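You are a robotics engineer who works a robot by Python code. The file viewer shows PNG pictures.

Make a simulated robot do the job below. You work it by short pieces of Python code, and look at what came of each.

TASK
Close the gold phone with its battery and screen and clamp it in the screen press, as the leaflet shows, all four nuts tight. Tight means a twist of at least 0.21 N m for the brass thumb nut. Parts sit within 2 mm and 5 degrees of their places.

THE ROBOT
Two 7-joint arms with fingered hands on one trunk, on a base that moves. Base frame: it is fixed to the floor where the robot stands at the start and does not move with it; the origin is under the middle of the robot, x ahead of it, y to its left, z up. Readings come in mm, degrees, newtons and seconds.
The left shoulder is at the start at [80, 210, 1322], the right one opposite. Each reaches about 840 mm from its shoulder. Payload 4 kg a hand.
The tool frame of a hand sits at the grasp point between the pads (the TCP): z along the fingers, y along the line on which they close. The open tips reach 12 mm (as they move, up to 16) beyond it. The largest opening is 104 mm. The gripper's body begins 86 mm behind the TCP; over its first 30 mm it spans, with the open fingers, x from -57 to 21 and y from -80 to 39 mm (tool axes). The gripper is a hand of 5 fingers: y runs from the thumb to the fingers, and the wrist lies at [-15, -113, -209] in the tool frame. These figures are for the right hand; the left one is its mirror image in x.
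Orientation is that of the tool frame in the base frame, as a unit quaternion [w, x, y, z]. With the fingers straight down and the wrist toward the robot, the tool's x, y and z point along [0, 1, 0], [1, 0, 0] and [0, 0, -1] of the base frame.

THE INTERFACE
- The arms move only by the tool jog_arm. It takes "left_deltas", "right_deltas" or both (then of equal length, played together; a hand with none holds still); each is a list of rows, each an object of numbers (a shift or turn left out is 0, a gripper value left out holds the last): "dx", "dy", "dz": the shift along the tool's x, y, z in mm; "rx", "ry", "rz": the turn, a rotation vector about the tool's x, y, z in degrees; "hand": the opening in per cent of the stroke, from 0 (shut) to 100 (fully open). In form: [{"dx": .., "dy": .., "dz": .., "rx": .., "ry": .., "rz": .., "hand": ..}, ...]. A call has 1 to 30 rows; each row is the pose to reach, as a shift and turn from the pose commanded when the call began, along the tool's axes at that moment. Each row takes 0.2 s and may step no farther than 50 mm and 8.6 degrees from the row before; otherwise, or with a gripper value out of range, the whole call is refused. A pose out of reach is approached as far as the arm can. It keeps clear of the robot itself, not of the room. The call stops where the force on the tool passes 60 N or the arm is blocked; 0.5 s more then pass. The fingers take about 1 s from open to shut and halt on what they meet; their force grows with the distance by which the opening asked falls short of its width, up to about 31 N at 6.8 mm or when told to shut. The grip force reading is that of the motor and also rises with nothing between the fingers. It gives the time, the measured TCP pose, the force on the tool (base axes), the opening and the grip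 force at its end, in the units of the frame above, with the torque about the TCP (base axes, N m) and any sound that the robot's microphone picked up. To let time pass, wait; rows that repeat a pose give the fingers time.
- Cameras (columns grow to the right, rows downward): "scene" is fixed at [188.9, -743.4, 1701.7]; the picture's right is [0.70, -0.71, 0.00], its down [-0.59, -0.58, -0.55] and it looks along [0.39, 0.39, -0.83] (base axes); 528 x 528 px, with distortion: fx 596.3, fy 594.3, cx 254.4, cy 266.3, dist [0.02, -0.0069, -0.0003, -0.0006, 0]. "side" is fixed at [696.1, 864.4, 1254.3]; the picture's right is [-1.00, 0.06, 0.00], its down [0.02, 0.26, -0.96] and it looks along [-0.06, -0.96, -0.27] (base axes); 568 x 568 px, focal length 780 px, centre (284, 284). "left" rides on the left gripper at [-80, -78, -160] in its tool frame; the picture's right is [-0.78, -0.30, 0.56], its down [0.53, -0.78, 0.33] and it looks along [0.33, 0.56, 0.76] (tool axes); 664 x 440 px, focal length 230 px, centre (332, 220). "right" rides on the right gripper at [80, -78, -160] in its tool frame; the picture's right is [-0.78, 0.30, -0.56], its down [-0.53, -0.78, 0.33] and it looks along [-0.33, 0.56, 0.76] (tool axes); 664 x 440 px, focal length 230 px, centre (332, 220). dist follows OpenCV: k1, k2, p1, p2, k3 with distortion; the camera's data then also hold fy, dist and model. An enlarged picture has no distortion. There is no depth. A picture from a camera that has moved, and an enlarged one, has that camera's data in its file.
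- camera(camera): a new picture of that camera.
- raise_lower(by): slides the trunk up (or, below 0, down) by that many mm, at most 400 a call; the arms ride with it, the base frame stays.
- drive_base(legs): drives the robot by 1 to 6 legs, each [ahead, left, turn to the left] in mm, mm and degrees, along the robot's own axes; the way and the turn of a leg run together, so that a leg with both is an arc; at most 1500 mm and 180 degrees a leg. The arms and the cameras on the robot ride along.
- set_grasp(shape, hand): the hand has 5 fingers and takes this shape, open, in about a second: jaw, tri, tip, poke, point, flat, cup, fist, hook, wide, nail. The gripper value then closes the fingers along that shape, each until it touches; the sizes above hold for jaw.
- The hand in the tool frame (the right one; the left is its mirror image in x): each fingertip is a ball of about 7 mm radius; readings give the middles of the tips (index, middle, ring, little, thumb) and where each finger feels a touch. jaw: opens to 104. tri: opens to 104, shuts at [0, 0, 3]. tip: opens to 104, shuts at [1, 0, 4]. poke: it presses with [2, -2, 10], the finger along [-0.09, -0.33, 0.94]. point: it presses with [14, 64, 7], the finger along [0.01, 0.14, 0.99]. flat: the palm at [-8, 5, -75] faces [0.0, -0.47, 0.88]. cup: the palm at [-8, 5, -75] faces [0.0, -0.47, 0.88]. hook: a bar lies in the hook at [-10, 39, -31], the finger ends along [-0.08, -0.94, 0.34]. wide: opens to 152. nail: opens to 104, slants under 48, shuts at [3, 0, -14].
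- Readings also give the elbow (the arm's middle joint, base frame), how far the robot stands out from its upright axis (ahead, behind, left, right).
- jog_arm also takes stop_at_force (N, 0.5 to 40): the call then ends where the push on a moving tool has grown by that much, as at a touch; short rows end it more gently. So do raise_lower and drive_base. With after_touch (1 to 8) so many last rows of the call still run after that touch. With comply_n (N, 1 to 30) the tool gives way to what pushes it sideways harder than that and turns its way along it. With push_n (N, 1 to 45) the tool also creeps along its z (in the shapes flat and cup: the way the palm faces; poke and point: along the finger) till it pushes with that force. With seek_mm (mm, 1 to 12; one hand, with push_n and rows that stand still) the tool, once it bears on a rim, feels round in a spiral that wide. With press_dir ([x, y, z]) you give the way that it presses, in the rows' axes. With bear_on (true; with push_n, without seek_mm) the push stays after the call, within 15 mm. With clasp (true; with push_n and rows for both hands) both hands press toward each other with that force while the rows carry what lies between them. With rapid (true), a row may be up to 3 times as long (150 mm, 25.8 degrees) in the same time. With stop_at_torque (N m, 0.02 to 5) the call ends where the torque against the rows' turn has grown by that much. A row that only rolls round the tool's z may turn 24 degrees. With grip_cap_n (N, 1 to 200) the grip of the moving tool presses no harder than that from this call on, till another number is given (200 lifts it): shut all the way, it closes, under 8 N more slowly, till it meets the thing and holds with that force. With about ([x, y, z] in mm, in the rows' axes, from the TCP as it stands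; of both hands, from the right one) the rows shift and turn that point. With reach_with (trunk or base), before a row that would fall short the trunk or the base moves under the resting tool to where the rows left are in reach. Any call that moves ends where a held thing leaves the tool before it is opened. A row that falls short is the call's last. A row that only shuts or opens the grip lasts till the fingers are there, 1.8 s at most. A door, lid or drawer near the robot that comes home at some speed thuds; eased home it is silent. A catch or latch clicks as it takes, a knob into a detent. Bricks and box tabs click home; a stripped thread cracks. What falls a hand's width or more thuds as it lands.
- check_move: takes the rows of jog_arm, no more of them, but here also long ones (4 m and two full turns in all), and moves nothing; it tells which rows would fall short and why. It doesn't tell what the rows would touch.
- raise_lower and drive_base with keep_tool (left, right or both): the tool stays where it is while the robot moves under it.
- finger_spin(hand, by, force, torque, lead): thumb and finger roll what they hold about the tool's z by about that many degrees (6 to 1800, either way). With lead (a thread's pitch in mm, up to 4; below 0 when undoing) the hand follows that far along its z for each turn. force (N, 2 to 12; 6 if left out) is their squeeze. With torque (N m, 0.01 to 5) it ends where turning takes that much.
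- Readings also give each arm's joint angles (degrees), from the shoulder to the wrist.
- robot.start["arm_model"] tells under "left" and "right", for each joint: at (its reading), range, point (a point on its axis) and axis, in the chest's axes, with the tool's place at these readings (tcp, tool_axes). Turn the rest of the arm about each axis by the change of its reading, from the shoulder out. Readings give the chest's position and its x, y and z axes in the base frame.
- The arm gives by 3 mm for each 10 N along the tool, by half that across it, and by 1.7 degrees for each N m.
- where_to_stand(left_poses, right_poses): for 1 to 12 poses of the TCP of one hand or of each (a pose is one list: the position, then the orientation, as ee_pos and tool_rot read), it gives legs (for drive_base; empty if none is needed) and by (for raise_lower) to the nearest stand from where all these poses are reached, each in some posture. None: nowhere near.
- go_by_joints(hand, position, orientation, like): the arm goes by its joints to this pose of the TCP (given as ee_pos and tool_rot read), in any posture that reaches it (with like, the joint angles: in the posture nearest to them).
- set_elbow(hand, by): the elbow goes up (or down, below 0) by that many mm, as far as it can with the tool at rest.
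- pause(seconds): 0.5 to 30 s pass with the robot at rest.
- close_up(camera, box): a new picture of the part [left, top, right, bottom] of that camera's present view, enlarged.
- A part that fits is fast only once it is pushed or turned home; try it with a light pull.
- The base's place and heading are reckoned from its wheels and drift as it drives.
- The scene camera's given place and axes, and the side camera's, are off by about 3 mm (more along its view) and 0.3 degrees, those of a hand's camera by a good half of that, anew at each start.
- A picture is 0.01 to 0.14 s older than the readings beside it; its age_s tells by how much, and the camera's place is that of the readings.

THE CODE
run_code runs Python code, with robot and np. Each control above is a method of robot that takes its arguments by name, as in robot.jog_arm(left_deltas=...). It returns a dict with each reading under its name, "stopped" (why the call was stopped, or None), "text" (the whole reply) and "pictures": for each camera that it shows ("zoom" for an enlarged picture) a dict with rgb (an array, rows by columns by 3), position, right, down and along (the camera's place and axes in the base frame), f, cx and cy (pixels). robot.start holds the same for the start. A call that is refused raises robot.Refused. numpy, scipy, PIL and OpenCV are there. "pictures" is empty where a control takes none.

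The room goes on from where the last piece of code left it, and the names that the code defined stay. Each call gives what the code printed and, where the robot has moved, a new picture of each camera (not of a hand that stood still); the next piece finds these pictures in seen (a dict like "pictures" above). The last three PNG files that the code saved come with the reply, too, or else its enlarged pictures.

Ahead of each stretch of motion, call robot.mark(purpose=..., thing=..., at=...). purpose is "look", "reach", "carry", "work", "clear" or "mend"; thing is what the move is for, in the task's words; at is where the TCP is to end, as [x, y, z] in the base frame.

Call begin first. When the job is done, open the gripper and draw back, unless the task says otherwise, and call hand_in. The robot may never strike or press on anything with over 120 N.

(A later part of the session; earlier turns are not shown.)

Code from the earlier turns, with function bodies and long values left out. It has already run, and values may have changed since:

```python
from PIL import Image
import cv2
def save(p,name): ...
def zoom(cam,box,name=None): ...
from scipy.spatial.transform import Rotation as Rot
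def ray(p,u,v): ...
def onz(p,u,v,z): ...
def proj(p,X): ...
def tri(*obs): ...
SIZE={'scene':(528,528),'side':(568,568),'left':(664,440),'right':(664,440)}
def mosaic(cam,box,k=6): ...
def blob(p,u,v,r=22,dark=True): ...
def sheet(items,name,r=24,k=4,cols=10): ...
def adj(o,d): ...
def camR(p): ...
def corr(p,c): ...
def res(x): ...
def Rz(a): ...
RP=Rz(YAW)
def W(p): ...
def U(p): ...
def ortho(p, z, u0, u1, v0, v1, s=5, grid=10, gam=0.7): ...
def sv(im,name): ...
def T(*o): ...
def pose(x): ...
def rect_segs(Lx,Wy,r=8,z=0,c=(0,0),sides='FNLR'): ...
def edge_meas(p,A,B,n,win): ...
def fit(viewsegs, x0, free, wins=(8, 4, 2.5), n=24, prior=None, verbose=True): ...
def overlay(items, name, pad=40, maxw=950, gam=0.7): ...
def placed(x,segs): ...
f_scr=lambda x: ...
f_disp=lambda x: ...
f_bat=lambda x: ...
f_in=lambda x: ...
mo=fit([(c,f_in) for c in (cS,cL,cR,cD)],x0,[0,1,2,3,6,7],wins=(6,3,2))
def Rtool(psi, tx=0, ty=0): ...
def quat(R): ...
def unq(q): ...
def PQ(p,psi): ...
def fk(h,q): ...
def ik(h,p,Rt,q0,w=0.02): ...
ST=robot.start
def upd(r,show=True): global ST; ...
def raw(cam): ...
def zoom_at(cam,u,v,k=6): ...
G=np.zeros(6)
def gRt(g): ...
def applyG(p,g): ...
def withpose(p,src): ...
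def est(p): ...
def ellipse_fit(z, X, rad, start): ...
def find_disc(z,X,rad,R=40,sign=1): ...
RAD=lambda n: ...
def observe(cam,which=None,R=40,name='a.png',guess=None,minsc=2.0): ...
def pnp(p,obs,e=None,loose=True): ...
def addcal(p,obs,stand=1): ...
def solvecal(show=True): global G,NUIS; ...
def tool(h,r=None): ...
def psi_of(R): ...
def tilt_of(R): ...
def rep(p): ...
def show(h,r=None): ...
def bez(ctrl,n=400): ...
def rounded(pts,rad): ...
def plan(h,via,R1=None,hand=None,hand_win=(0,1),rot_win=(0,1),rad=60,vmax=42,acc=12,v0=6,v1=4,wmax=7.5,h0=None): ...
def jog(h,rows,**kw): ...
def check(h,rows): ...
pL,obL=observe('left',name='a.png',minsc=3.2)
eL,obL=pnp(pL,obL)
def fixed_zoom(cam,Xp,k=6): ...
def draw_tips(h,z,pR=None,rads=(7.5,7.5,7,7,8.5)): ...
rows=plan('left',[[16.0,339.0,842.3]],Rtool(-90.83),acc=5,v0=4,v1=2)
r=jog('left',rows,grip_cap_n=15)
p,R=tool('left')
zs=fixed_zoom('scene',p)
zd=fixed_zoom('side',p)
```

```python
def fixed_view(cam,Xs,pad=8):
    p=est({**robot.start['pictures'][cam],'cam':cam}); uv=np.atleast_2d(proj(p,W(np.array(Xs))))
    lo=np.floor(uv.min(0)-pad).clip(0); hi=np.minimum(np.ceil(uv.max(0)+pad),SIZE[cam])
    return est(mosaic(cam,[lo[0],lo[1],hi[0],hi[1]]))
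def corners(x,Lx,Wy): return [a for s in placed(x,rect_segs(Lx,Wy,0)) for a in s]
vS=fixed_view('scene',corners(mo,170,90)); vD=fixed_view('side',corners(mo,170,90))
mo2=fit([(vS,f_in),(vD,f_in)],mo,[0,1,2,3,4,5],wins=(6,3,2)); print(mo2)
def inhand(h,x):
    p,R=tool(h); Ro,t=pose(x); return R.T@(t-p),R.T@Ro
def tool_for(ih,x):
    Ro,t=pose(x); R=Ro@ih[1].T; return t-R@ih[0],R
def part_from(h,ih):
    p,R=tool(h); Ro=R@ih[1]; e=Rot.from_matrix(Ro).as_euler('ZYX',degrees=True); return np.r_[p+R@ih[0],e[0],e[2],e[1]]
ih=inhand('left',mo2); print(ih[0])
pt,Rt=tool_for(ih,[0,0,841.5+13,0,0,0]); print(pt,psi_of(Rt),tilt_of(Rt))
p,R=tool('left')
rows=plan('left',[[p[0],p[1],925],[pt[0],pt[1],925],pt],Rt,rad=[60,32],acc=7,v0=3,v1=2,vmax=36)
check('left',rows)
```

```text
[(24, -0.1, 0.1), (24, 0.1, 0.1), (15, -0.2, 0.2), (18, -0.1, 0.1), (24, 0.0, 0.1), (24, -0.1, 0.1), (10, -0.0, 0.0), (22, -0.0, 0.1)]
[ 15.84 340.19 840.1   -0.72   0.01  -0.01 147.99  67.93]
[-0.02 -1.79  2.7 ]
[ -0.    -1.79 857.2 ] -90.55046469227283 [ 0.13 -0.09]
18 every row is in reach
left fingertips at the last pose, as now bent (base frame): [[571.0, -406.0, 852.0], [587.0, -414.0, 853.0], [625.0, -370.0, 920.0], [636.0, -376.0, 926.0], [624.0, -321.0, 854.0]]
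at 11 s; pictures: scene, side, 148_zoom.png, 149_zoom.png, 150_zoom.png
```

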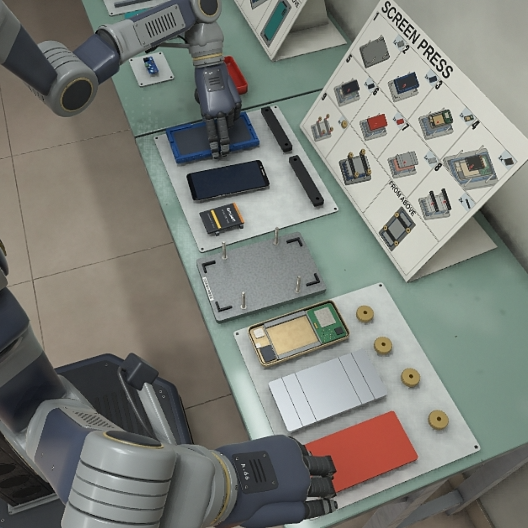

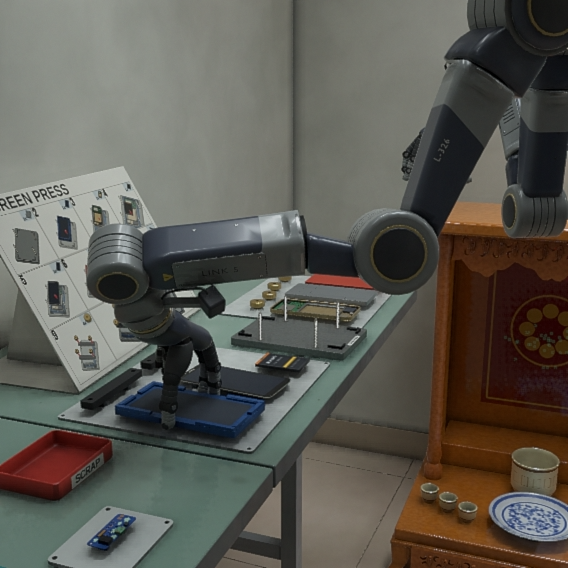

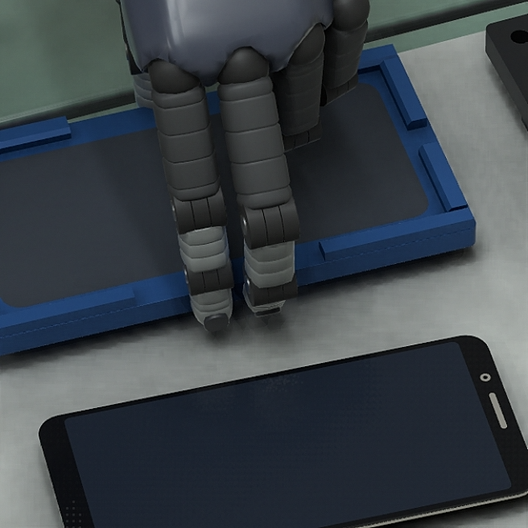

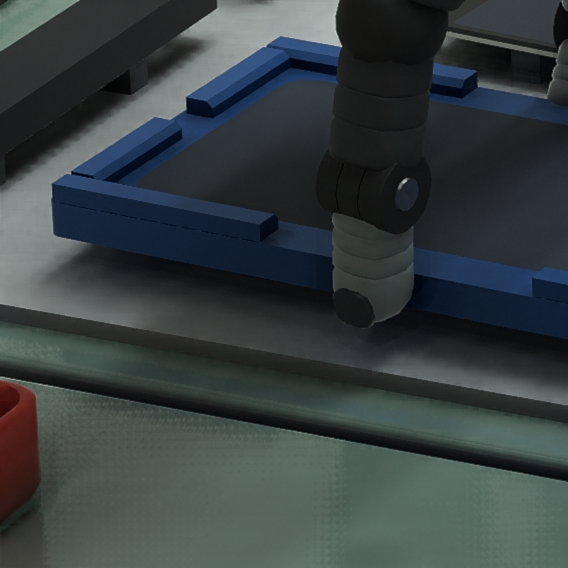

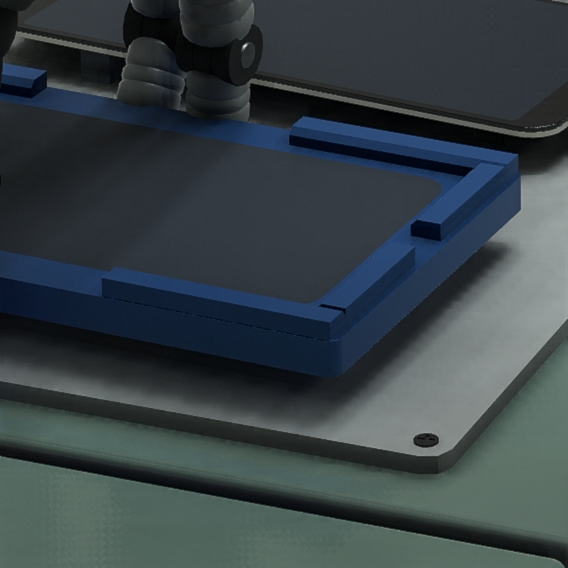

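```python
pt=pt+[0,0.6,0]
rows=plan('left',[[p[0],p[1],932],[pt[0],pt[1],932],pt],Rt,rad=[65,32],acc=7,v0=3,v1=2,vmax=36)
robot.mark(purpose='carry',thing='blue mould of the screen press',at=rep([0,-1.5,845]))
r=jog('left',rows)
xg=np.r_[part_from('left',ih),mo[6:]]; print(xg)
vS=fixed_view('scene',corners(xg,190,120)); vD=fixed_view('side',corners(xg,190,120))
mo3=fit([(vS,f_in),(vD,f_in)],xg,[0,1,2,3,4,5],wins=(12,6,3,2)); print(mo3)
overlay([(c,placed(mo3,f_in(mo3)+rect_segs(170,90,0,z=4))) for c in (vS,vD)],'a.png')
```

```text
left t 12.1 tcp [ 17.55 336.7  879.7 ] psi -91.16 tilt [0.22 0.05] F [-0.18  0.13  1.1 ] T [ 0.02 -0.02  0.01] gap 42.2 grip 0.1 stop stopped in row 5 (left hand): the held thing left the tool; the commanded pose is now the measured one
   tips [[-8.6, 33.3, 4.3], [8.0, 30.7, 3.4], [25.6, -7.1, -54.5], [35.7, -8.1, -62.5], [0.2, -22.1, 2.6]] q [38.6, 34.4, -13.1, 57.9, 41.2, -107.8, -112.8] {}
    ["left joints allow a turn about the tool's z of: [90.0, -300.0]", 'stopped in row 5 (left hand): the held thing left the tool; the commanded pose is now the measured one']
[ 17.57 338.49 877.    -0.61   0.15  -0.09 147.99  67.93]
   [(23, -0.1, 0.2), (1, -1.1, 1.1), (5, -0.1, 0.4), (5, 0.5, 0.7), (4, 0.8, 0.8), (4, -0.5, 0.5), (19, 0.3, 0.7), (2, -0.3, 0.5)]
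[ 16.37 337.82 876.22  -1.63  -0.43  -0.97 147.99  67.93]
at 14 s; pictures: scene, left, side, a.png
```

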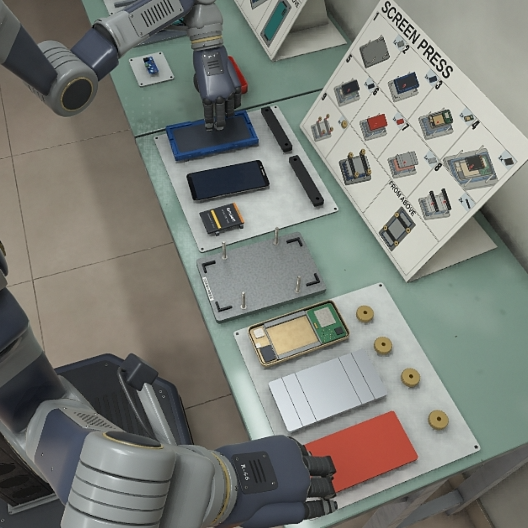

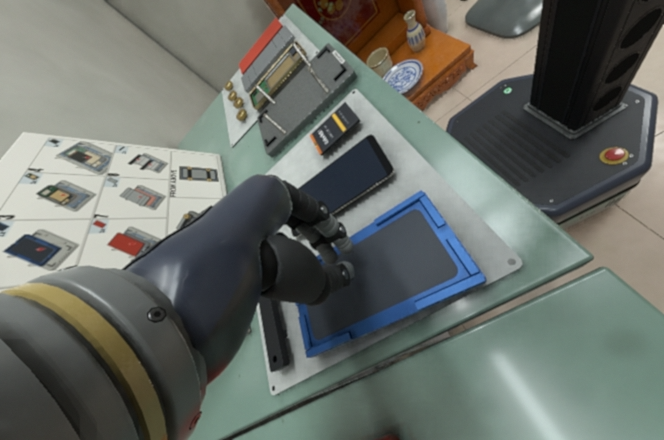

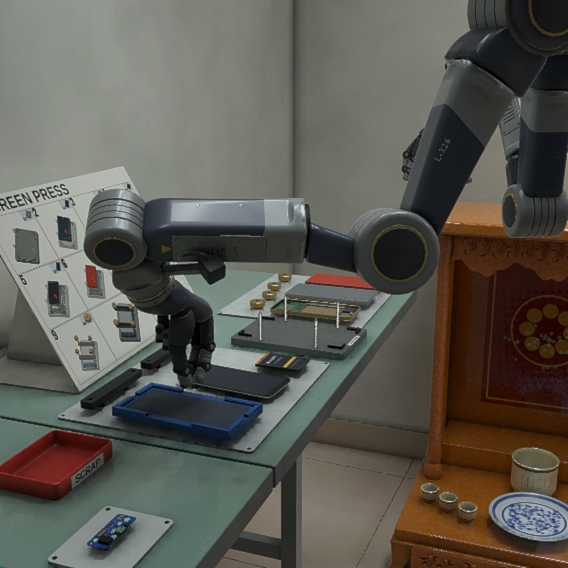

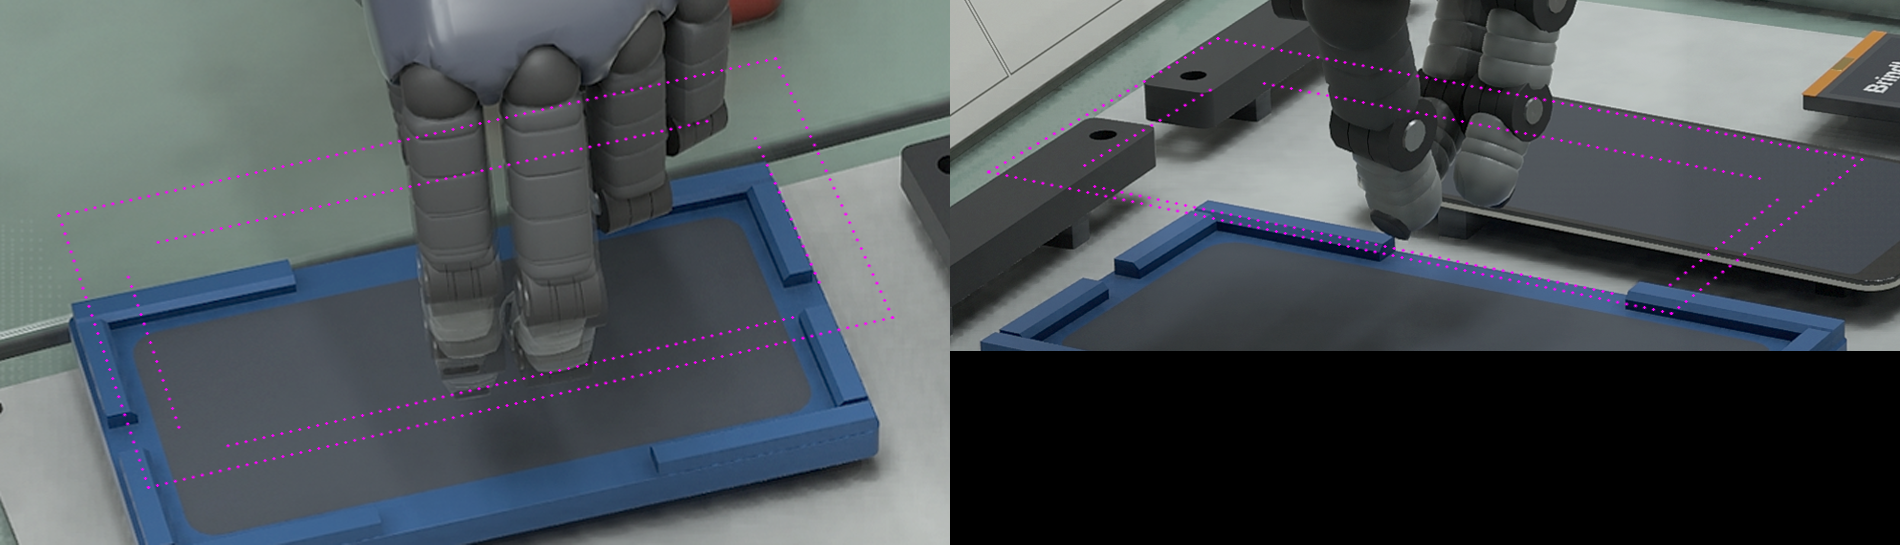

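```python
vS=fixed_view('scene',corners(mo,190,120)); vD=fixed_view('side',corners(mo,190,120))
x0=mo.copy(); x0[:2]+=[3,1]
mo3=fit([(vS,f_in),(vD,f_in)],x0,[0,1,3],wins=(14,8,4),verbose=False); mo3=fit([(vS,f_in),(vD,f_in)],mo3,[0,1,2,3,4,5],wins=(4,2)); print(mo3)
overlay([(c,placed(mo3,f_in(mo3)+rect_segs(170,90,0,z=4))) for c in (vS,vD)],'a.png')
r=robot.camera(camera='left'); print(r['text'][:700])
z=zoom_at('left',335,250); save(z,'b.png')
z=fixed_zoom('side',tool('left')[0]); save(z,'c.png')
```

```text
[(22, 0.0, 0.5), (1, -1.4, 1.4), (3, 1.0, 1.0), (6, -0.0, 0.3), (21, -0.0, 0.1), 0, (1, -0.7, 0.7), (11, 0.1, 0.1)]
[ 20.04 341.04 839.57  -1.31   0.36  -0.32 147.99  67.93]
taken
at 14 s; pictures: a.png, b.png, c.png
```

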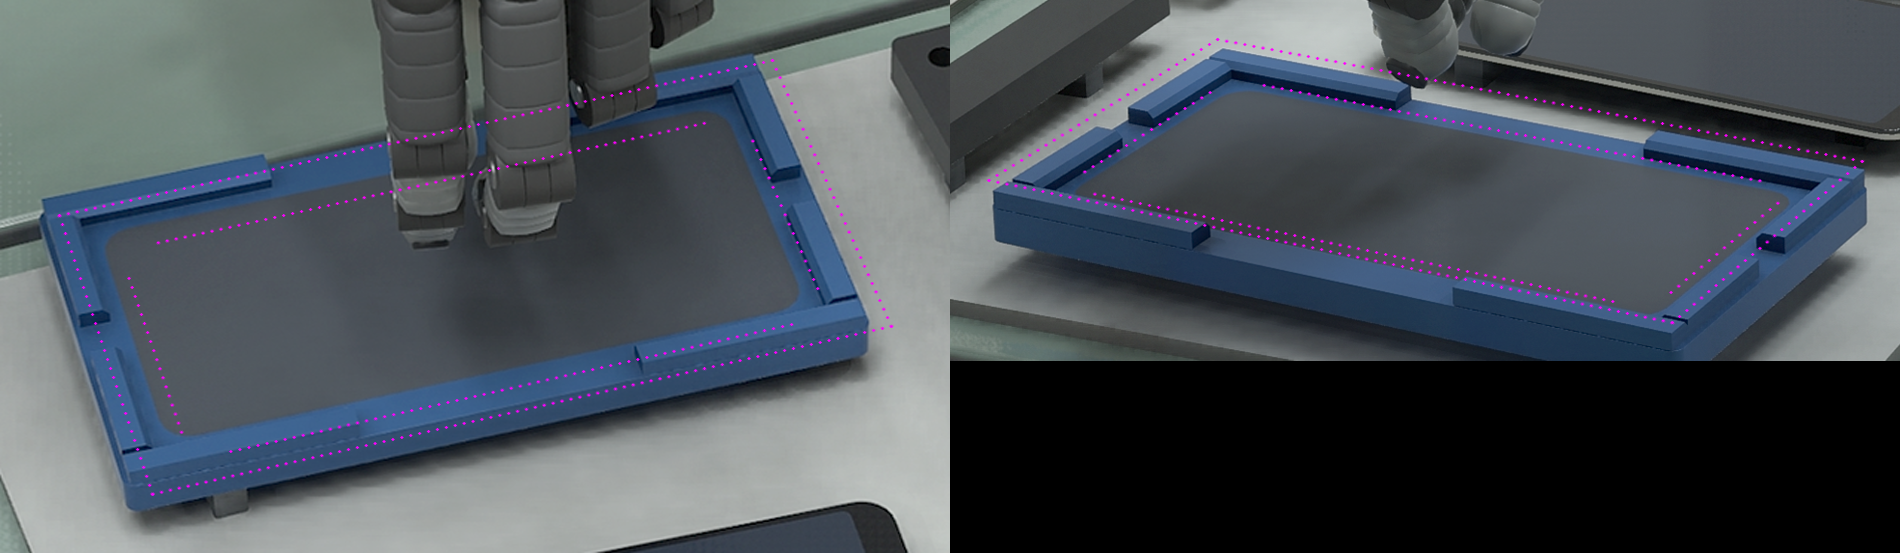

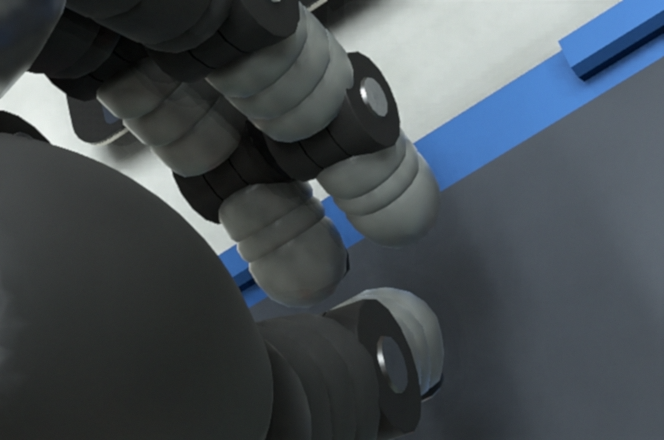

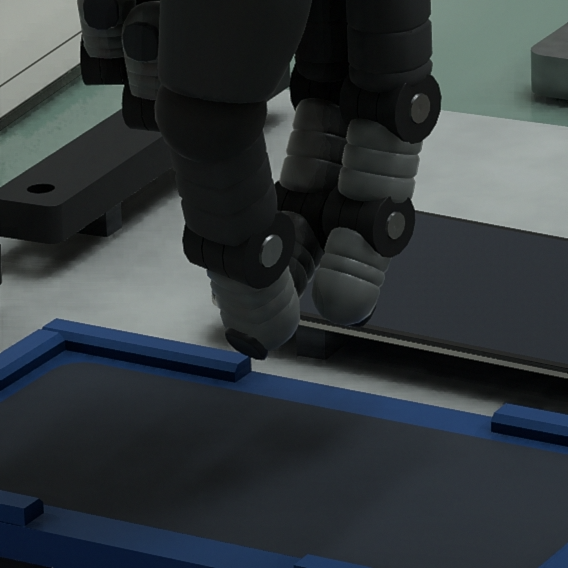

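```python
def gradmaps(p,s=1.5):
    if 'gx' not in p:
        g=cv2.GaussianBlur((255*(p['rgb']/255.)**0.7).astype(np.float32),(0,0),s)
        p['gx']=cv2.Sobel(g,cv2.CV_32F,1,0)/8; p['gy']=cv2.Sobel(g,cv2.CV_32F,0,1)/8
    return p['gx'],p['gy']
def coarse(viewsegs,x0,ru=10,rv=10,ry=3,rz=0,st=0.5,sy=0.4,n=16):
    du=np.arange(-ru,ru+1e-6,st); dv=np.arange(-rv,rv+1e-6,st); dz=np.arange(-rz,rz+1e-6,st)
    offs=np.stack(np.meshgrid(du,dv,dz),-1).reshape(-1,3); best=(-1,None)
    for dy in np.arange(-ry,ry+1e-6,sy):
        x=np.array(x0,float); x[3]+=dy; sc=np.zeros(len(offs))
        for p,fn in viewsegs:
            gx,gy=gradmaps(p)
            for A,B in placed(x,fn(x)):
                X=A+(B-A)*np.linspace(0,1,n)[:,None]; d=proj(p,W(B))-proj(p,W(A)); d/=np.linalg.norm(d)
                uv=(proj(p,W((offs[:,None,:]+X[None]).reshape(-1,3)))-.5).astype(np.float32).reshape(len(offs),n,2)
                for i0 in range(0,len(offs),30000):
                    q=uv[i0:i0+30000]
                    g=-d[1]*cv2.remap(gx,q[...,0],q[...,1],cv2.INTER_LINEAR)+d[0]*cv2.remap(gy,q[...,0],q[...,1],cv2.INTER_LINEAR)
                    sc[i0:i0+30000]+=np.sqrt(np.linalg.norm(g,axis=-1).clip(0,6)).mean(1)
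        j=sc.argmax()
        if sc[j]>best[0]: xx=x.copy(); xx[:3]+=offs[j]; best=(sc[j],xx)
    return best[1]
x0=mo.copy(); x0[:2]+=[0,7]
x0=coarse([(vS,f_in),(vD,f_in)],x0,8,8,3); print(x0)
mo3=fit([(vS,f_in),(vD,f_in)],x0,[0,1,2,3,4,5],wins=(5,3,2)); print(mo3)
overlay([(c,placed(mo3,f_in(mo3)+rect_segs(170,90,0,z=4))) for c in (vS,vD)],'a.png')
```

```text
[ 16.36 345.37 840.09  -2.23   0.     0.   147.99  67.93]
   [(24, -0.2, 0.2), (24, -0.0, 0.1), (22, -0.2, 0.2), (24, -0.0, 0.1), (24, 0.0, 0.0), (24, -0.1, 0.1), (11, -0.0, 0.1), (24, -0.1, 0.1)]
[ 16.44 346.28 840.08  -1.93   0.    -0.01 147.99  67.93]
at 14 s; pictures: a.png
```

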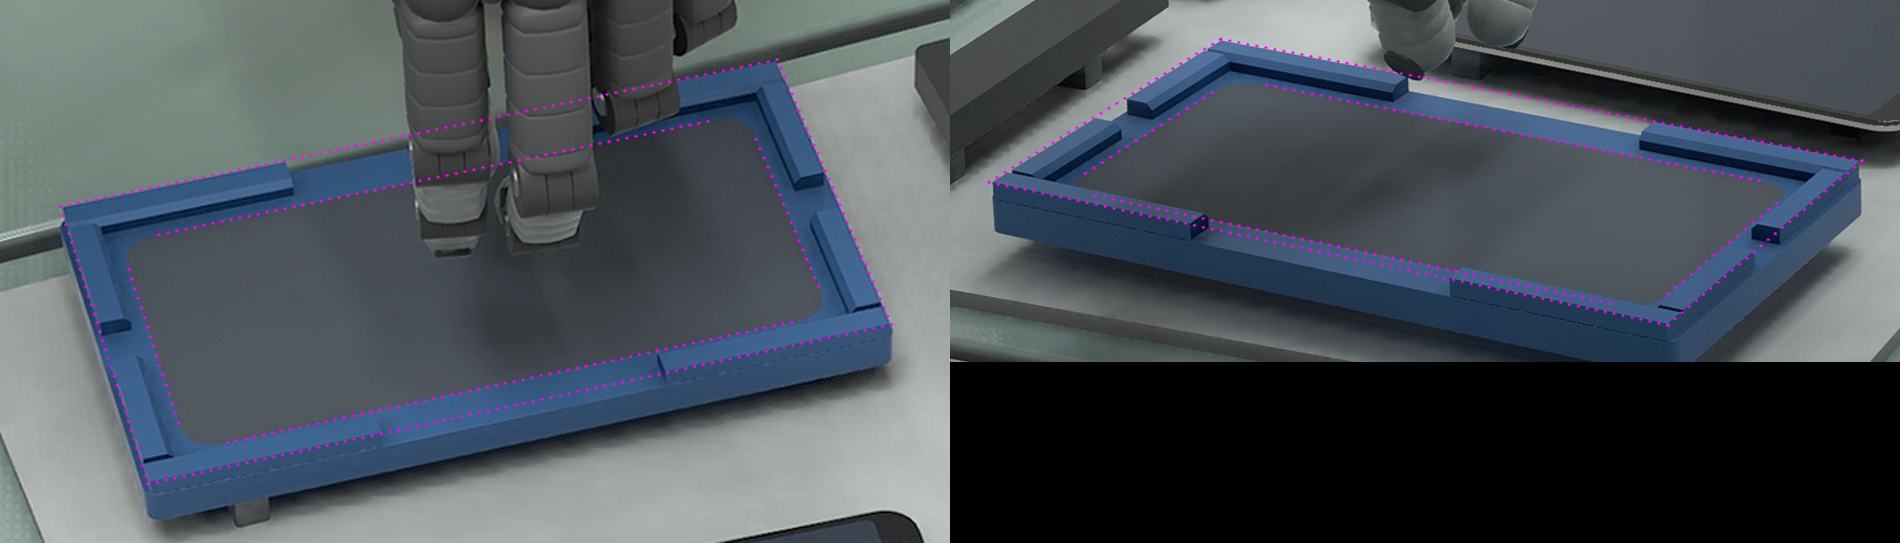

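```python
OFF={'left':np.array([0.7,1.7,0.]),'right':np.zeros(3)}
def tool(h,r=None):
    r=r or ST; R,t=gRt(G); return U(R@np.array(r[h+'_ee_pos'])+t)+OFF[h],RP.T@R@unq(r[h+'_tool_rot'])
def rep(p,h='left'):
    R,t=gRt(G); return [round(float(v),1) for v in R.T@(W(np.array(p)-OFF[h])-t)]
mo=mo3.copy()
robot.mark(purpose='mend',thing='blue mould of the screen press',at=rep([16.4,346.3,839]))
p,R=tool('left'); Rg=Rtool(-90+mo[3],tx=-0.8)
rows=plan('left',[[16.4,346.3,876],[16.4,346.3,838.8]],Rg,acc=3,v0=1,v1=2,rad=8,vmax=9,rot_win=(0,.4))
for i,a in enumerate(rows): a['hand']=min(100,25*(i+1))
for a in rows: print(a)
```

```text
{'dx': -0.458, 'dy': -1.78, 'dz': 0.879, 'rx': -0.065, 'ry': -0.017, 'rz': 0.058, 'hand': 25}
{'dx': -1.317, 'dy': -5.102, 'dz': 3.526, 'rx': -0.28, 'ry': -0.075, 'rz': 0.251, 'hand': 50}
{'dx': -2.008, 'dy': -7.711, 'dz': 9.519, 'rx': -0.668, 'ry': -0.178, 'rz': 0.598, 'hand': 75}
{'dx': -2.075, 'dy': -7.847, 'dz': 17.421, 'rx': -0.856, 'ry': -0.228, 'rz': 0.767, 'hand': 100}
{'dx': -2.106, 'dy': -7.839, 'dz': 25.332, 'rx': -0.856, 'ry': -0.228, 'rz': 0.767, 'hand': 100}
{'dx': -2.135, 'dy': -7.832, 'dz': 32.746, 'rx': -0.856, 'ry': -0.228, 'rz': 0.767, 'hand': 100}
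{'dx': -2.155, 'dy': -7.827, 'dz': 37.98, 'rx': -0.856, 'ry': -0.228, 'rz': 0.767, 'hand': 100}
{'dx': -2.167, 'dy': -7.825, 'dz': 40.897, 'rx': -0.856, 'ry': -0.228, 'rz': 0.767, 'hand': 100}
at 14 s; pictures: none, as the robot has not moved
```

```python
rows=plan('left',[[16.4,346.3,876],[16.4,346.3,838.8]],Rg,acc=1.2,v0=1,v1=2,rad=8,vmax=8,rot_win=(0,.4))
for a in rows: a['hand']=100
print([a['dz'] for a in rows])
rows.append({**rows[-1],'hand':0})
r=jog('left',rows,grip_cap_n=20)
vS=fixed_view('scene',corners(mo,190,120)); vD=fixed_view('side',corners(mo,190,120))
mo3=fit([(vS,f_in),(vD,f_in)],mo,[0,1,2,3,4,5],wins=(8,4,2)); print(mo3)
ih=inhand('left',mo3); print(ih[0])
p,R=tool('left'); zd=fixed_zoom('side',p); sv(draw_tips('left',zd,rads=(7,7,7,7,8)),'b.png')
```

```text
[0.672, 2.149, 5.082, 9.944, 16.287, 23.42, 29.573, 34.537, 38.311, 40.897]
left t 17.1 tcp [ 15.39 348.03 839.8 ] psi -91.85 tilt [ 0.1  -0.45] F [0.76 0.27 0.9 ] T [ 0.04 -0.   -0.02] gap 93.4 grip 19.7 stop None
   tips [[-9.1, 51.4, 5.3], [7.4, 48.4, 3.7], [24.3, -8.2, -56.6], [35.2, -7.8, -63.2], [-0.6, -51.8, 4.0]] q [39.0, 35.3, -13.5, 48.5, 40.2, -102.0, -119.1] {'left_touch': [[-9.4, 44.0, -1.2], [8.2, 45.0, 4.6], None, None, [-1.2, -46.0, -3.2]]}
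    ["left joints allow a turn about the tool's z of: [70.0, -290.0]"]
   [(24, -0.1, 0.1), (24, 0.0, 0.0), (13, -0.2, 0.2), (20, -0.1, 0.1), (24, 0.0, 0.0), (24, -0.1, 0.1), (11, -0.0, 0.1), (20, -0.1, 0.1)]
[ 16.7  348.01 840.08  -2.58   0.01  -0.01 147.99  67.93]
[ 1.31 -0.02 -0.28]
at 17 s; pictures: scene, left, side, b.png
```

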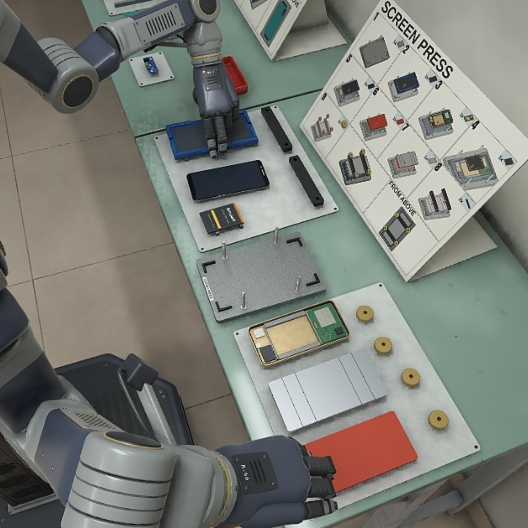

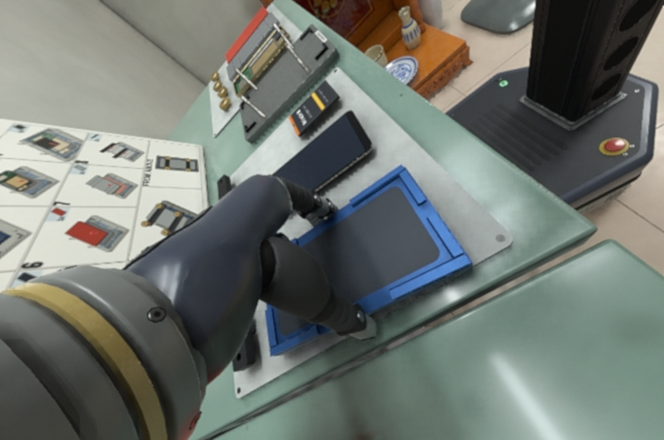

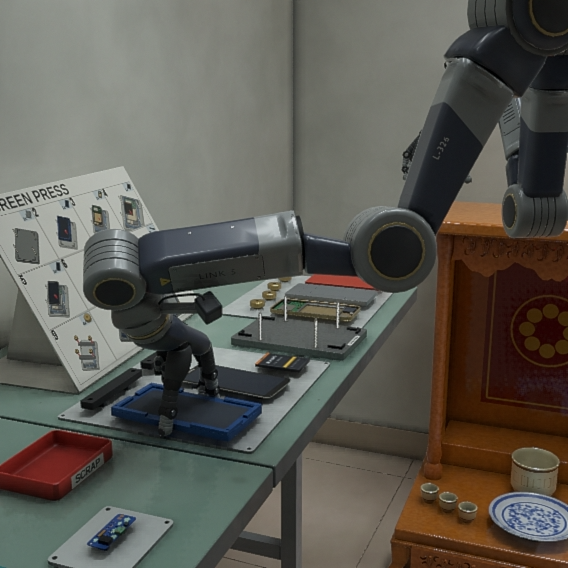

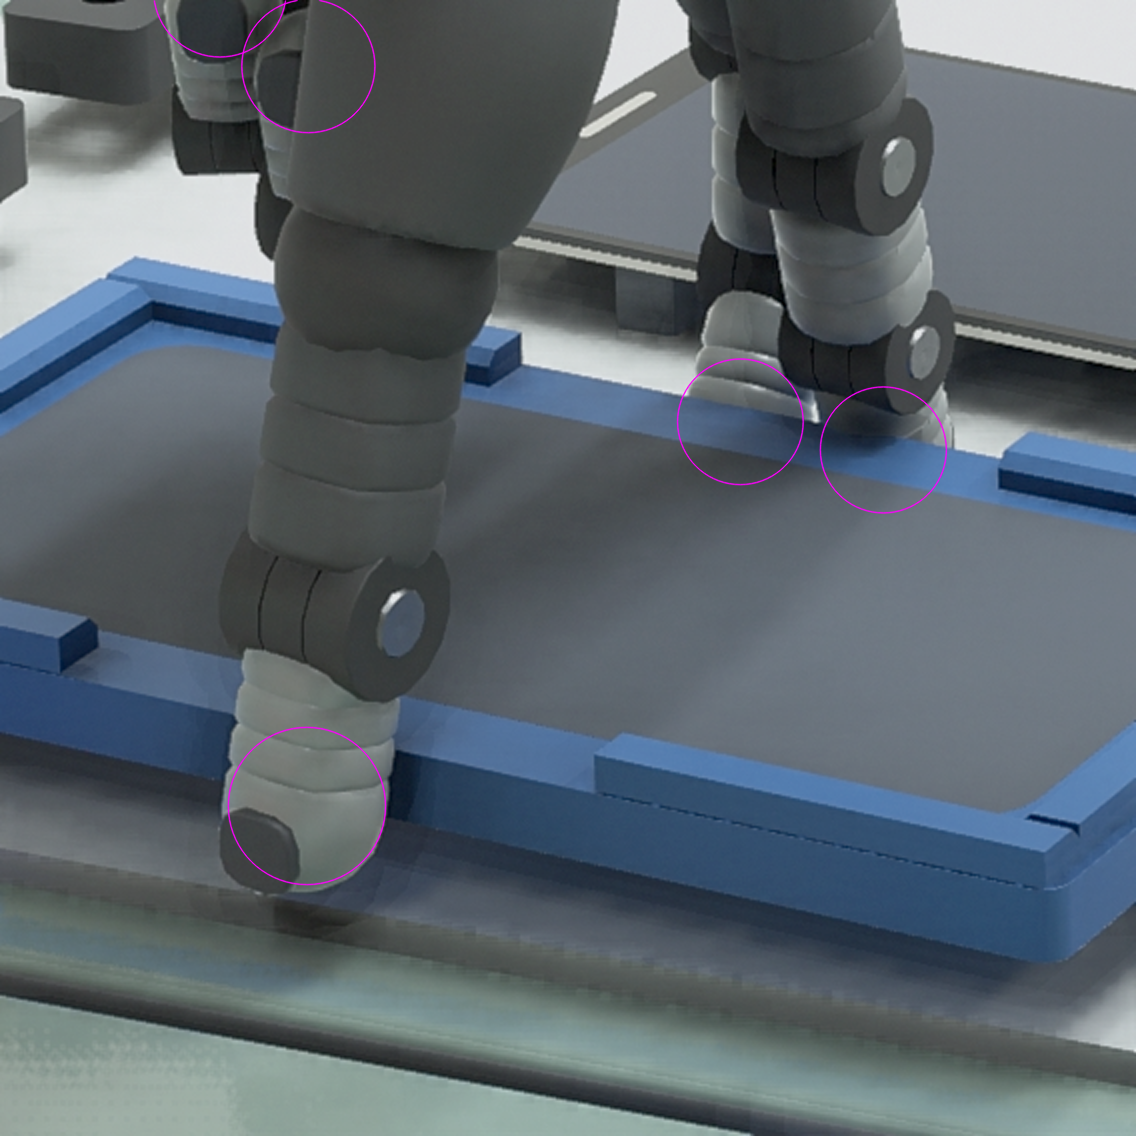

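```python
robot.mark(purpose='carry',thing='blue mould of the screen press',at=rep([0,0,845]))
p,R=tool('left')
rows=plan('left',[p+[0,0,18]],None,acc=1.5,v0=1,v1=2,vmax=6)
r=jog('left',rows)
xg=np.r_[part_from('left',ih),mo[6:]]; print(xg)
vS=fixed_view('scene',corners(xg,190,120)); vD=fixed_view('side',corners(xg,190,120))
x0=coarse([(vS,f_in),(vD,f_in)],xg,2,2,0.4,rz=4)
mo3=fit([(vS,f_in),(vD,f_in)],x0,[0,1,2,3,4,5],wins=(12,8,4,2)); print(mo3, inhand('left',mo3)[0])
overlay([(c,placed(mo3,f_in(mo3)+rect_segs(170,90,0,z=4))) for c in (vS,vD)],'a.png')
```

```text
left t 18.6 tcp [ 14.72 348.03 858.4 ] psi -91.85 tilt [ 0.1  -0.45] F [ 0.45  0.89 -3.2 ] T [0.   0.02 0.01] gap 92.5 grip 20.2 stop None
   tips [[-9.1, 51.4, 5.3], [8.4, 49.4, 4.4], [25.3, -5.0, -64.9], [37.0, -5.6, -69.7], [0.5, -51.7, 4.4]] q [39.3, 35.2, -13.2, 52.1, 40.5, -104.9, -117.1] {'left_touch': [[-9.1, 44.7, -0.7], [9.1, 44.4, 3.7], None, None, [-0.4, -45.1, -1.5]]}
    ["left joints allow a turn about the tool's z of: [70.0, -290.0]"]
[ 16.03 348.01 858.68  -2.58   0.01  -0.01 147.99  67.93]
   [(24, -0.3, 0.3), (24, 0.0, 0.0), (15, -0.3, 0.4), (18, -0.1, 0.1), (24, 0.1, 0.1), (22, -0.2, 0.2), (9, 0.0, 0.0), (21, -0.1, 0.1)]
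[ 16.98 347.83 857.18  -2.57  -0.28   0.39 147.99  67.93] [2.27 0.12 1.23]
at 19 s; pictures: scene, left, side, a.png
```

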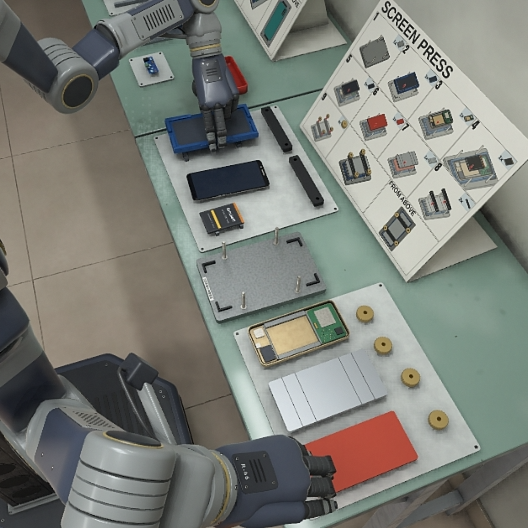

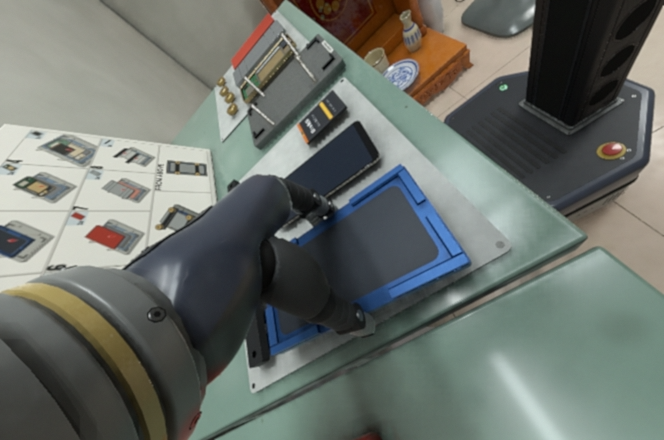

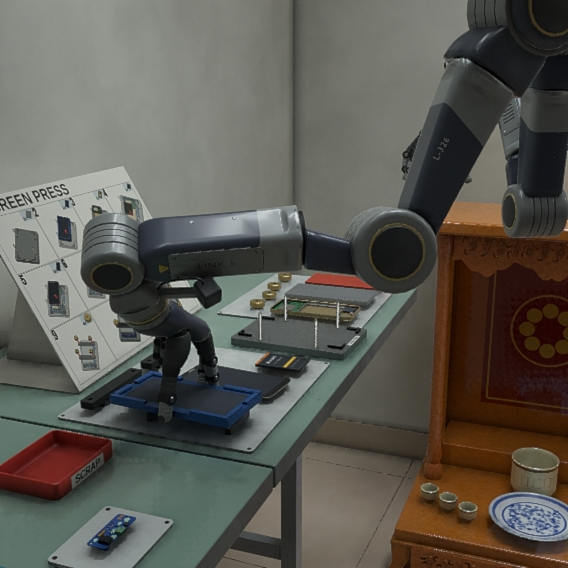

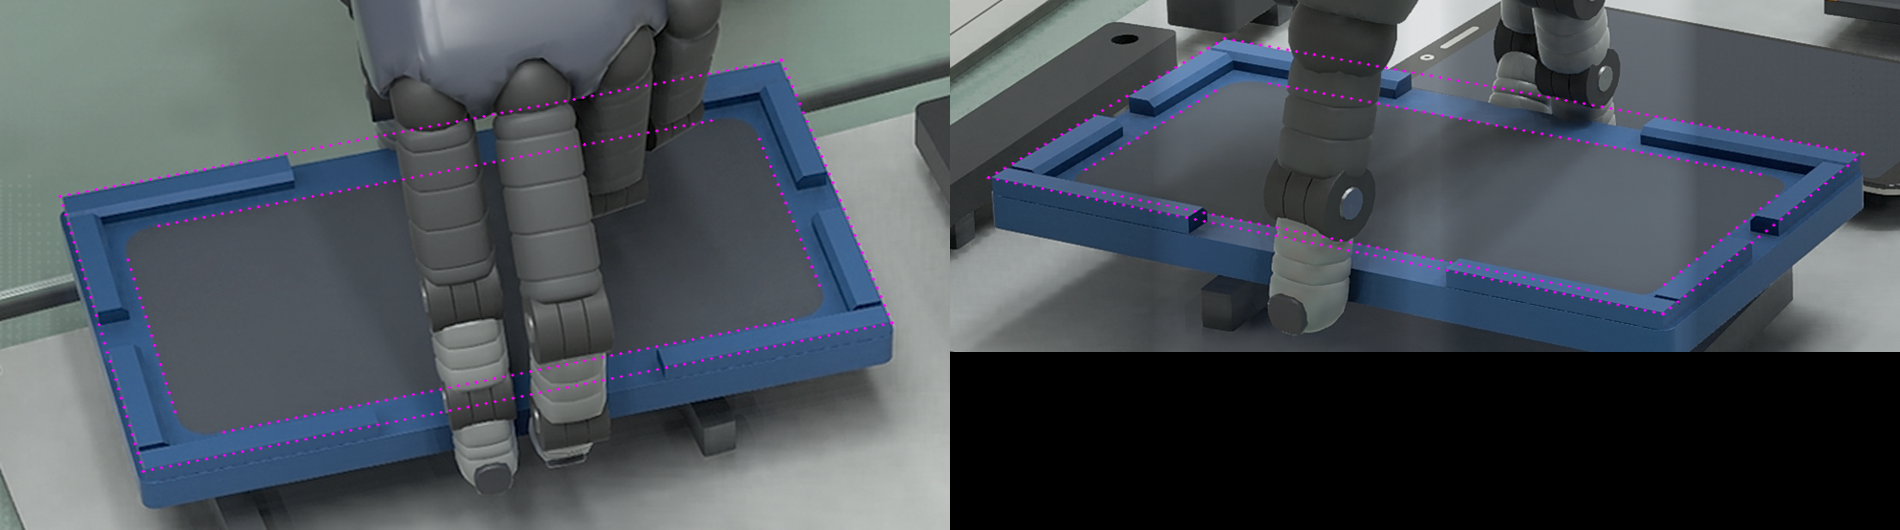

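```python
ih=inhand('left',mo3)
pt,Rt=tool_for(ih,[0,0,841.5+12,0,0,0]); print(pt,psi_of(Rt),tilt_of(Rt))
p,R=tool('left')
rows=plan('left',[[p[0],p[1],928],[pt[0],pt[1],928],pt],Rt,rad=[65,30],acc=6,v0=3,v1=2,vmax=36)
r=jog('left',rows)
def see_part(x,fnS,fnD=None,size=(190,120),free=(0,1,2,3,4,5),rng=(3,3,1.2,2),extra=(),over=None,name='a.png',wins=(6,4,2)):
    global vS,vD
    vS=fixed_view('scene',corners(x,*size)); vD=fixed_view('side',corners(x,*size))
    vs=[(vS,fnS),(vD,fnD or fnS)]+list(extra)
    x0=coarse(vs,x,rng[0],rng[1],rng[2],rz=rng[3]) if rng else x
    y=fit(vs,x0,list(free),wins=wins); print('guess',np.array(x[:6]),'fit',y[:6])
    overlay([(c,placed(y,(over or fn)(y))) for c,fn in vs],name)
    return y
xg=np.r_[part_from('left',ih),mo[6:]]
mo3=see_part(xg,f_in,over=lambda x:f_in(x)+rect_segs(170,90,0,z=4)); print(inhand('left',mo3)[0])
```

```text
[ -2.28   0.1  854.71] -89.28713773769768 [ 0.51 -0.17]
left t 23.1 tcp [ -2.57  -1.65 855.6 ] psi -89.27 tilt [ 0.55 -0.34] F [-0.8   1.17 -3.7 ] T [-0.03  0.01  0.02] gap 93.3 grip 19.7 stop None
   tips [[-8.2, 49.6, 4.7], [8.4, 49.4, 4.4], [24.7, -3.8, -65.7], [37.0, -4.7, -69.5], [0.5, -51.7, 4.4]] q [0.3, 19.4, -22.2, 74.5, 42.0, -78.5, -71.1] {'left_touch': [[-7.8, 44.2, -0.3], [8.7, 45.4, 3.8], None, None, [0.6, -45.0, 0.2]]}
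    ["left joints allow a turn about the tool's z of: [120.0, -230.0]"]
   [(4, 1.9, 1.9), (24, 0.3, 0.4), (11, -1.2, 1.2), (23, -0.2, 0.2), (21, 0.0, 0.2), (24, -0.1, 0.1), (11, -0.2, 0.7), (11, -0.7, 0.7)]
guess [ -0.29  -1.75 854.39   0.02  -0.17  -0.04] fit [ -0.86  -1.77 855.98  -0.18  -0.52   0.13]
[ 1.71  0.15 -0.37]
at 23 s; pictures: scene, left, side, a.png
```

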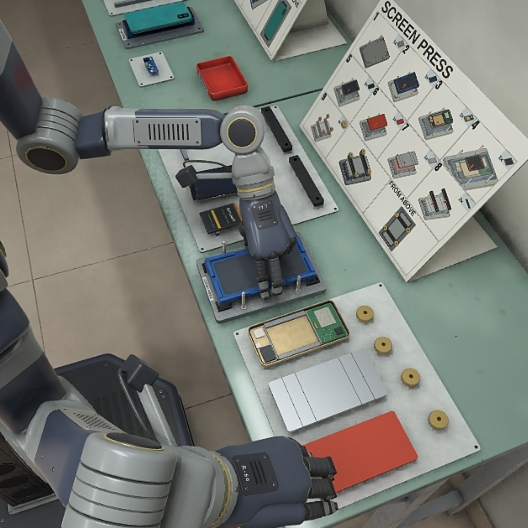

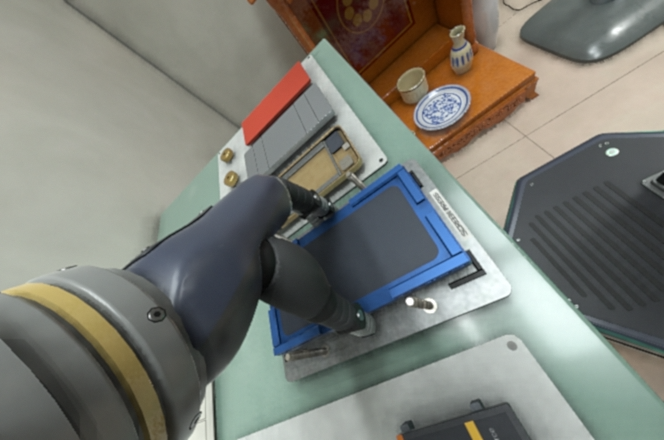

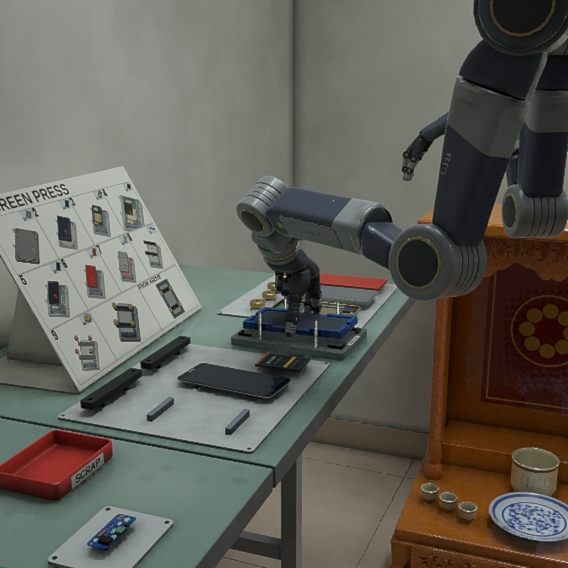

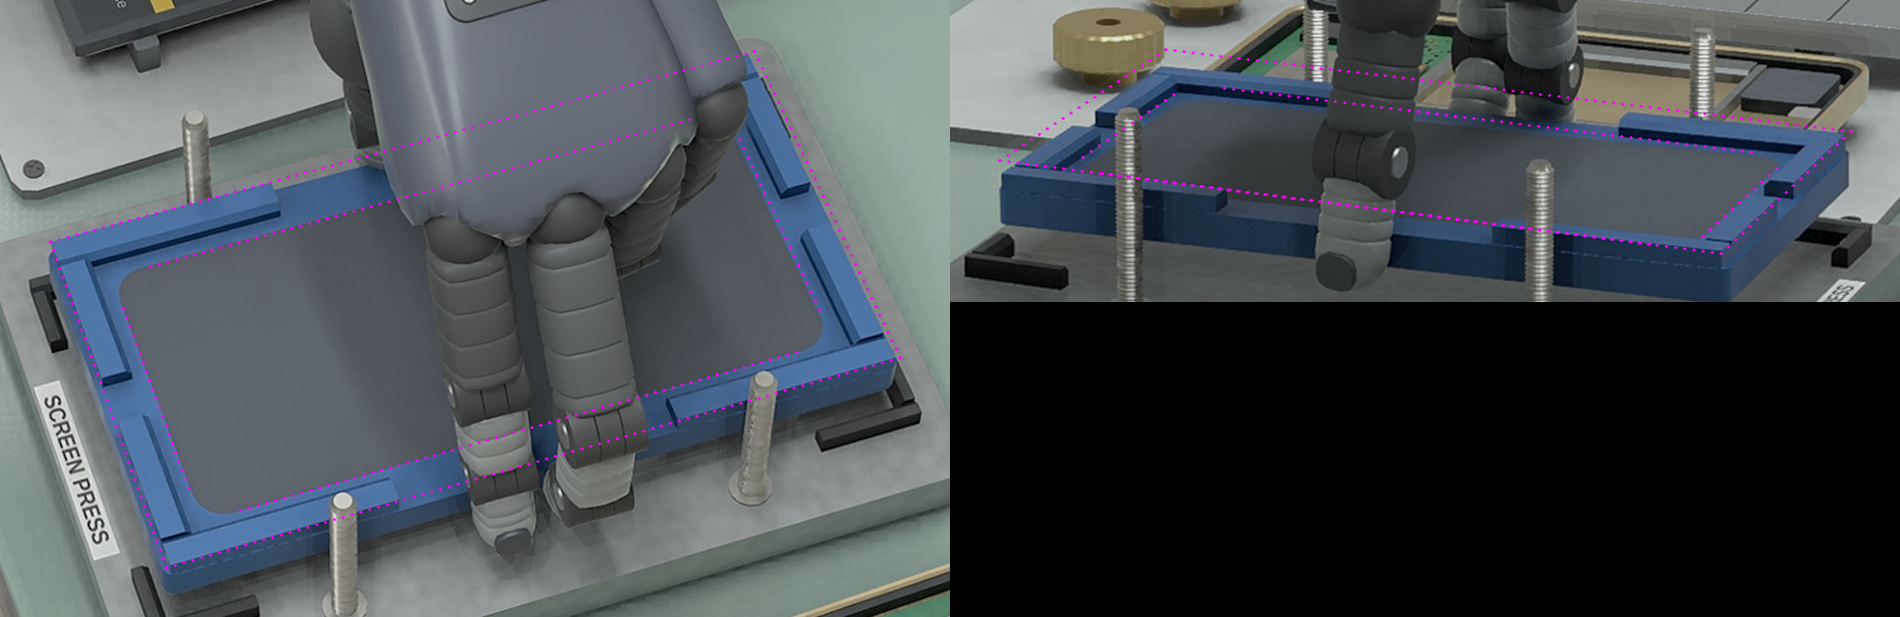

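```python
def chan(p,fn):
    q={k:v for k,v in p.items() if k not in('g','gx','gy')}; f=p['rgb'].astype(np.float32)
    c=cv2.GaussianBlur(fn(f[...,0],f[...,1],f[...,2]).astype(np.float32),(0,0),.8).clip(0,1); c=255*c**(1/0.7)
    q['rgb']=np.repeat(c[...,None],3,2).astype(np.uint8); return q
blue=lambda r,g,b:(b-r)/(b+r+10)*1.6
def hand_view(h,Xs,pad=10,e=None):
    p=raw(h); e=withpose(p,e or est(p)); uv=np.atleast_2d(proj(e,W(np.array(Xs))))
    lo=np.floor(uv.min(0)-pad).clip(0); hi=np.minimum(np.ceil(uv.max(0)+pad),SIZE[h])
    return withpose(mosaic(h,[lo[0],lo[1],hi[0],hi[1]],k=4),e)
pL,obL=observe('left',name='b.png',minsc=3.2,R=25); eL,obL=pnp(pL,obL)
vL=hand_view('left',corners(xg,190,120),e=eL)
x0=xg.copy(); x0[2]=853.7
vs=[(chan(c,blue),f_in) for c in (vS,vD)]
y=fit(vs,x0,[0,1,2,3,4,5],wins=(8,5,3)); print(y)
vs=[(chan(c,blue),f_in) for c in (vS,vD,vL)]
y=fit(vs,y,[0,1,2,3,4,5],wins=(6,3)); print(y)
y=fit([(c,f_in) for c in (vS,vD,vL)],y,[0,1,2,3,4,5],wins=(2.5,2)); print(y, inhand('left',y)[0])
overlay([(c,placed(y,f_in(y)+rect_segs(170,90,0,z=4))) for c in (vS,vD,vL)],'a.png')
```

```text
pnp left [ 0.59  0.63 -0.17 -0.04  0.06 -0.01] sd [0.09 0.08 0.05 0.02 0.02 0.02] {'FL': 0.4, 'N3': 0.1, 'N4': 0.2, 'NL': 0.2, 'NR': 0.6, 'TL_nr': 0.2, 'TR_fr': 0.1, 'TR_nl': 0.5, 'TR_nr': 0.2}
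   [(24, 0.0, 0.0), (24, 0.2, 0.2), (11, 0.2, 0.2), (22, 0.1, 0.2), (18, 0.2, 0.2), (24, -0.1, 0.1), (21, 0.3, 0.4), (21, 0.0, 0.1)]
[ -0.75  -0.75 854.6    0.46   0.21   1.16 147.99  67.93]
   [(24, 0.1, 0.1), (24, 0.0, 0.1), (11, 0.0, 0.0), (22, 0.3, 0.3), (18, 0.2, 0.2), (24, -0.2, 0.2), (21, 0.3, 0.3), (21, 0.1, 0.1), (11, 0.1, 0.1), (24, 0.1, 0.1), (18, 0.0, 0.1), (18, -0.1, 0.1)]
[ -0.72  -0.8  854.59   0.46   0.2    1.17 147.99  67.93]
   [(24, -0.1, 0.1), (24, 0.0, 0.0), (11, -0.2, 0.2), (23, 0.0, 0.1), (21, 0.2, 0.2), (24, -0.2, 0.2), (21, 0.5, 0.5), (20, 0.0, 0.0), (9, 0.1, 0.1), (24, 0.1, 0.1), (18, -0.1, 0.1), (19, -0.2, 0.2)]
[ -0.77  -0.79 854.59   0.45   0.14   1.14 147.99  67.93] [ 1.81 -0.85  1.02]
at 23 s; pictures: b.png, a.png
```

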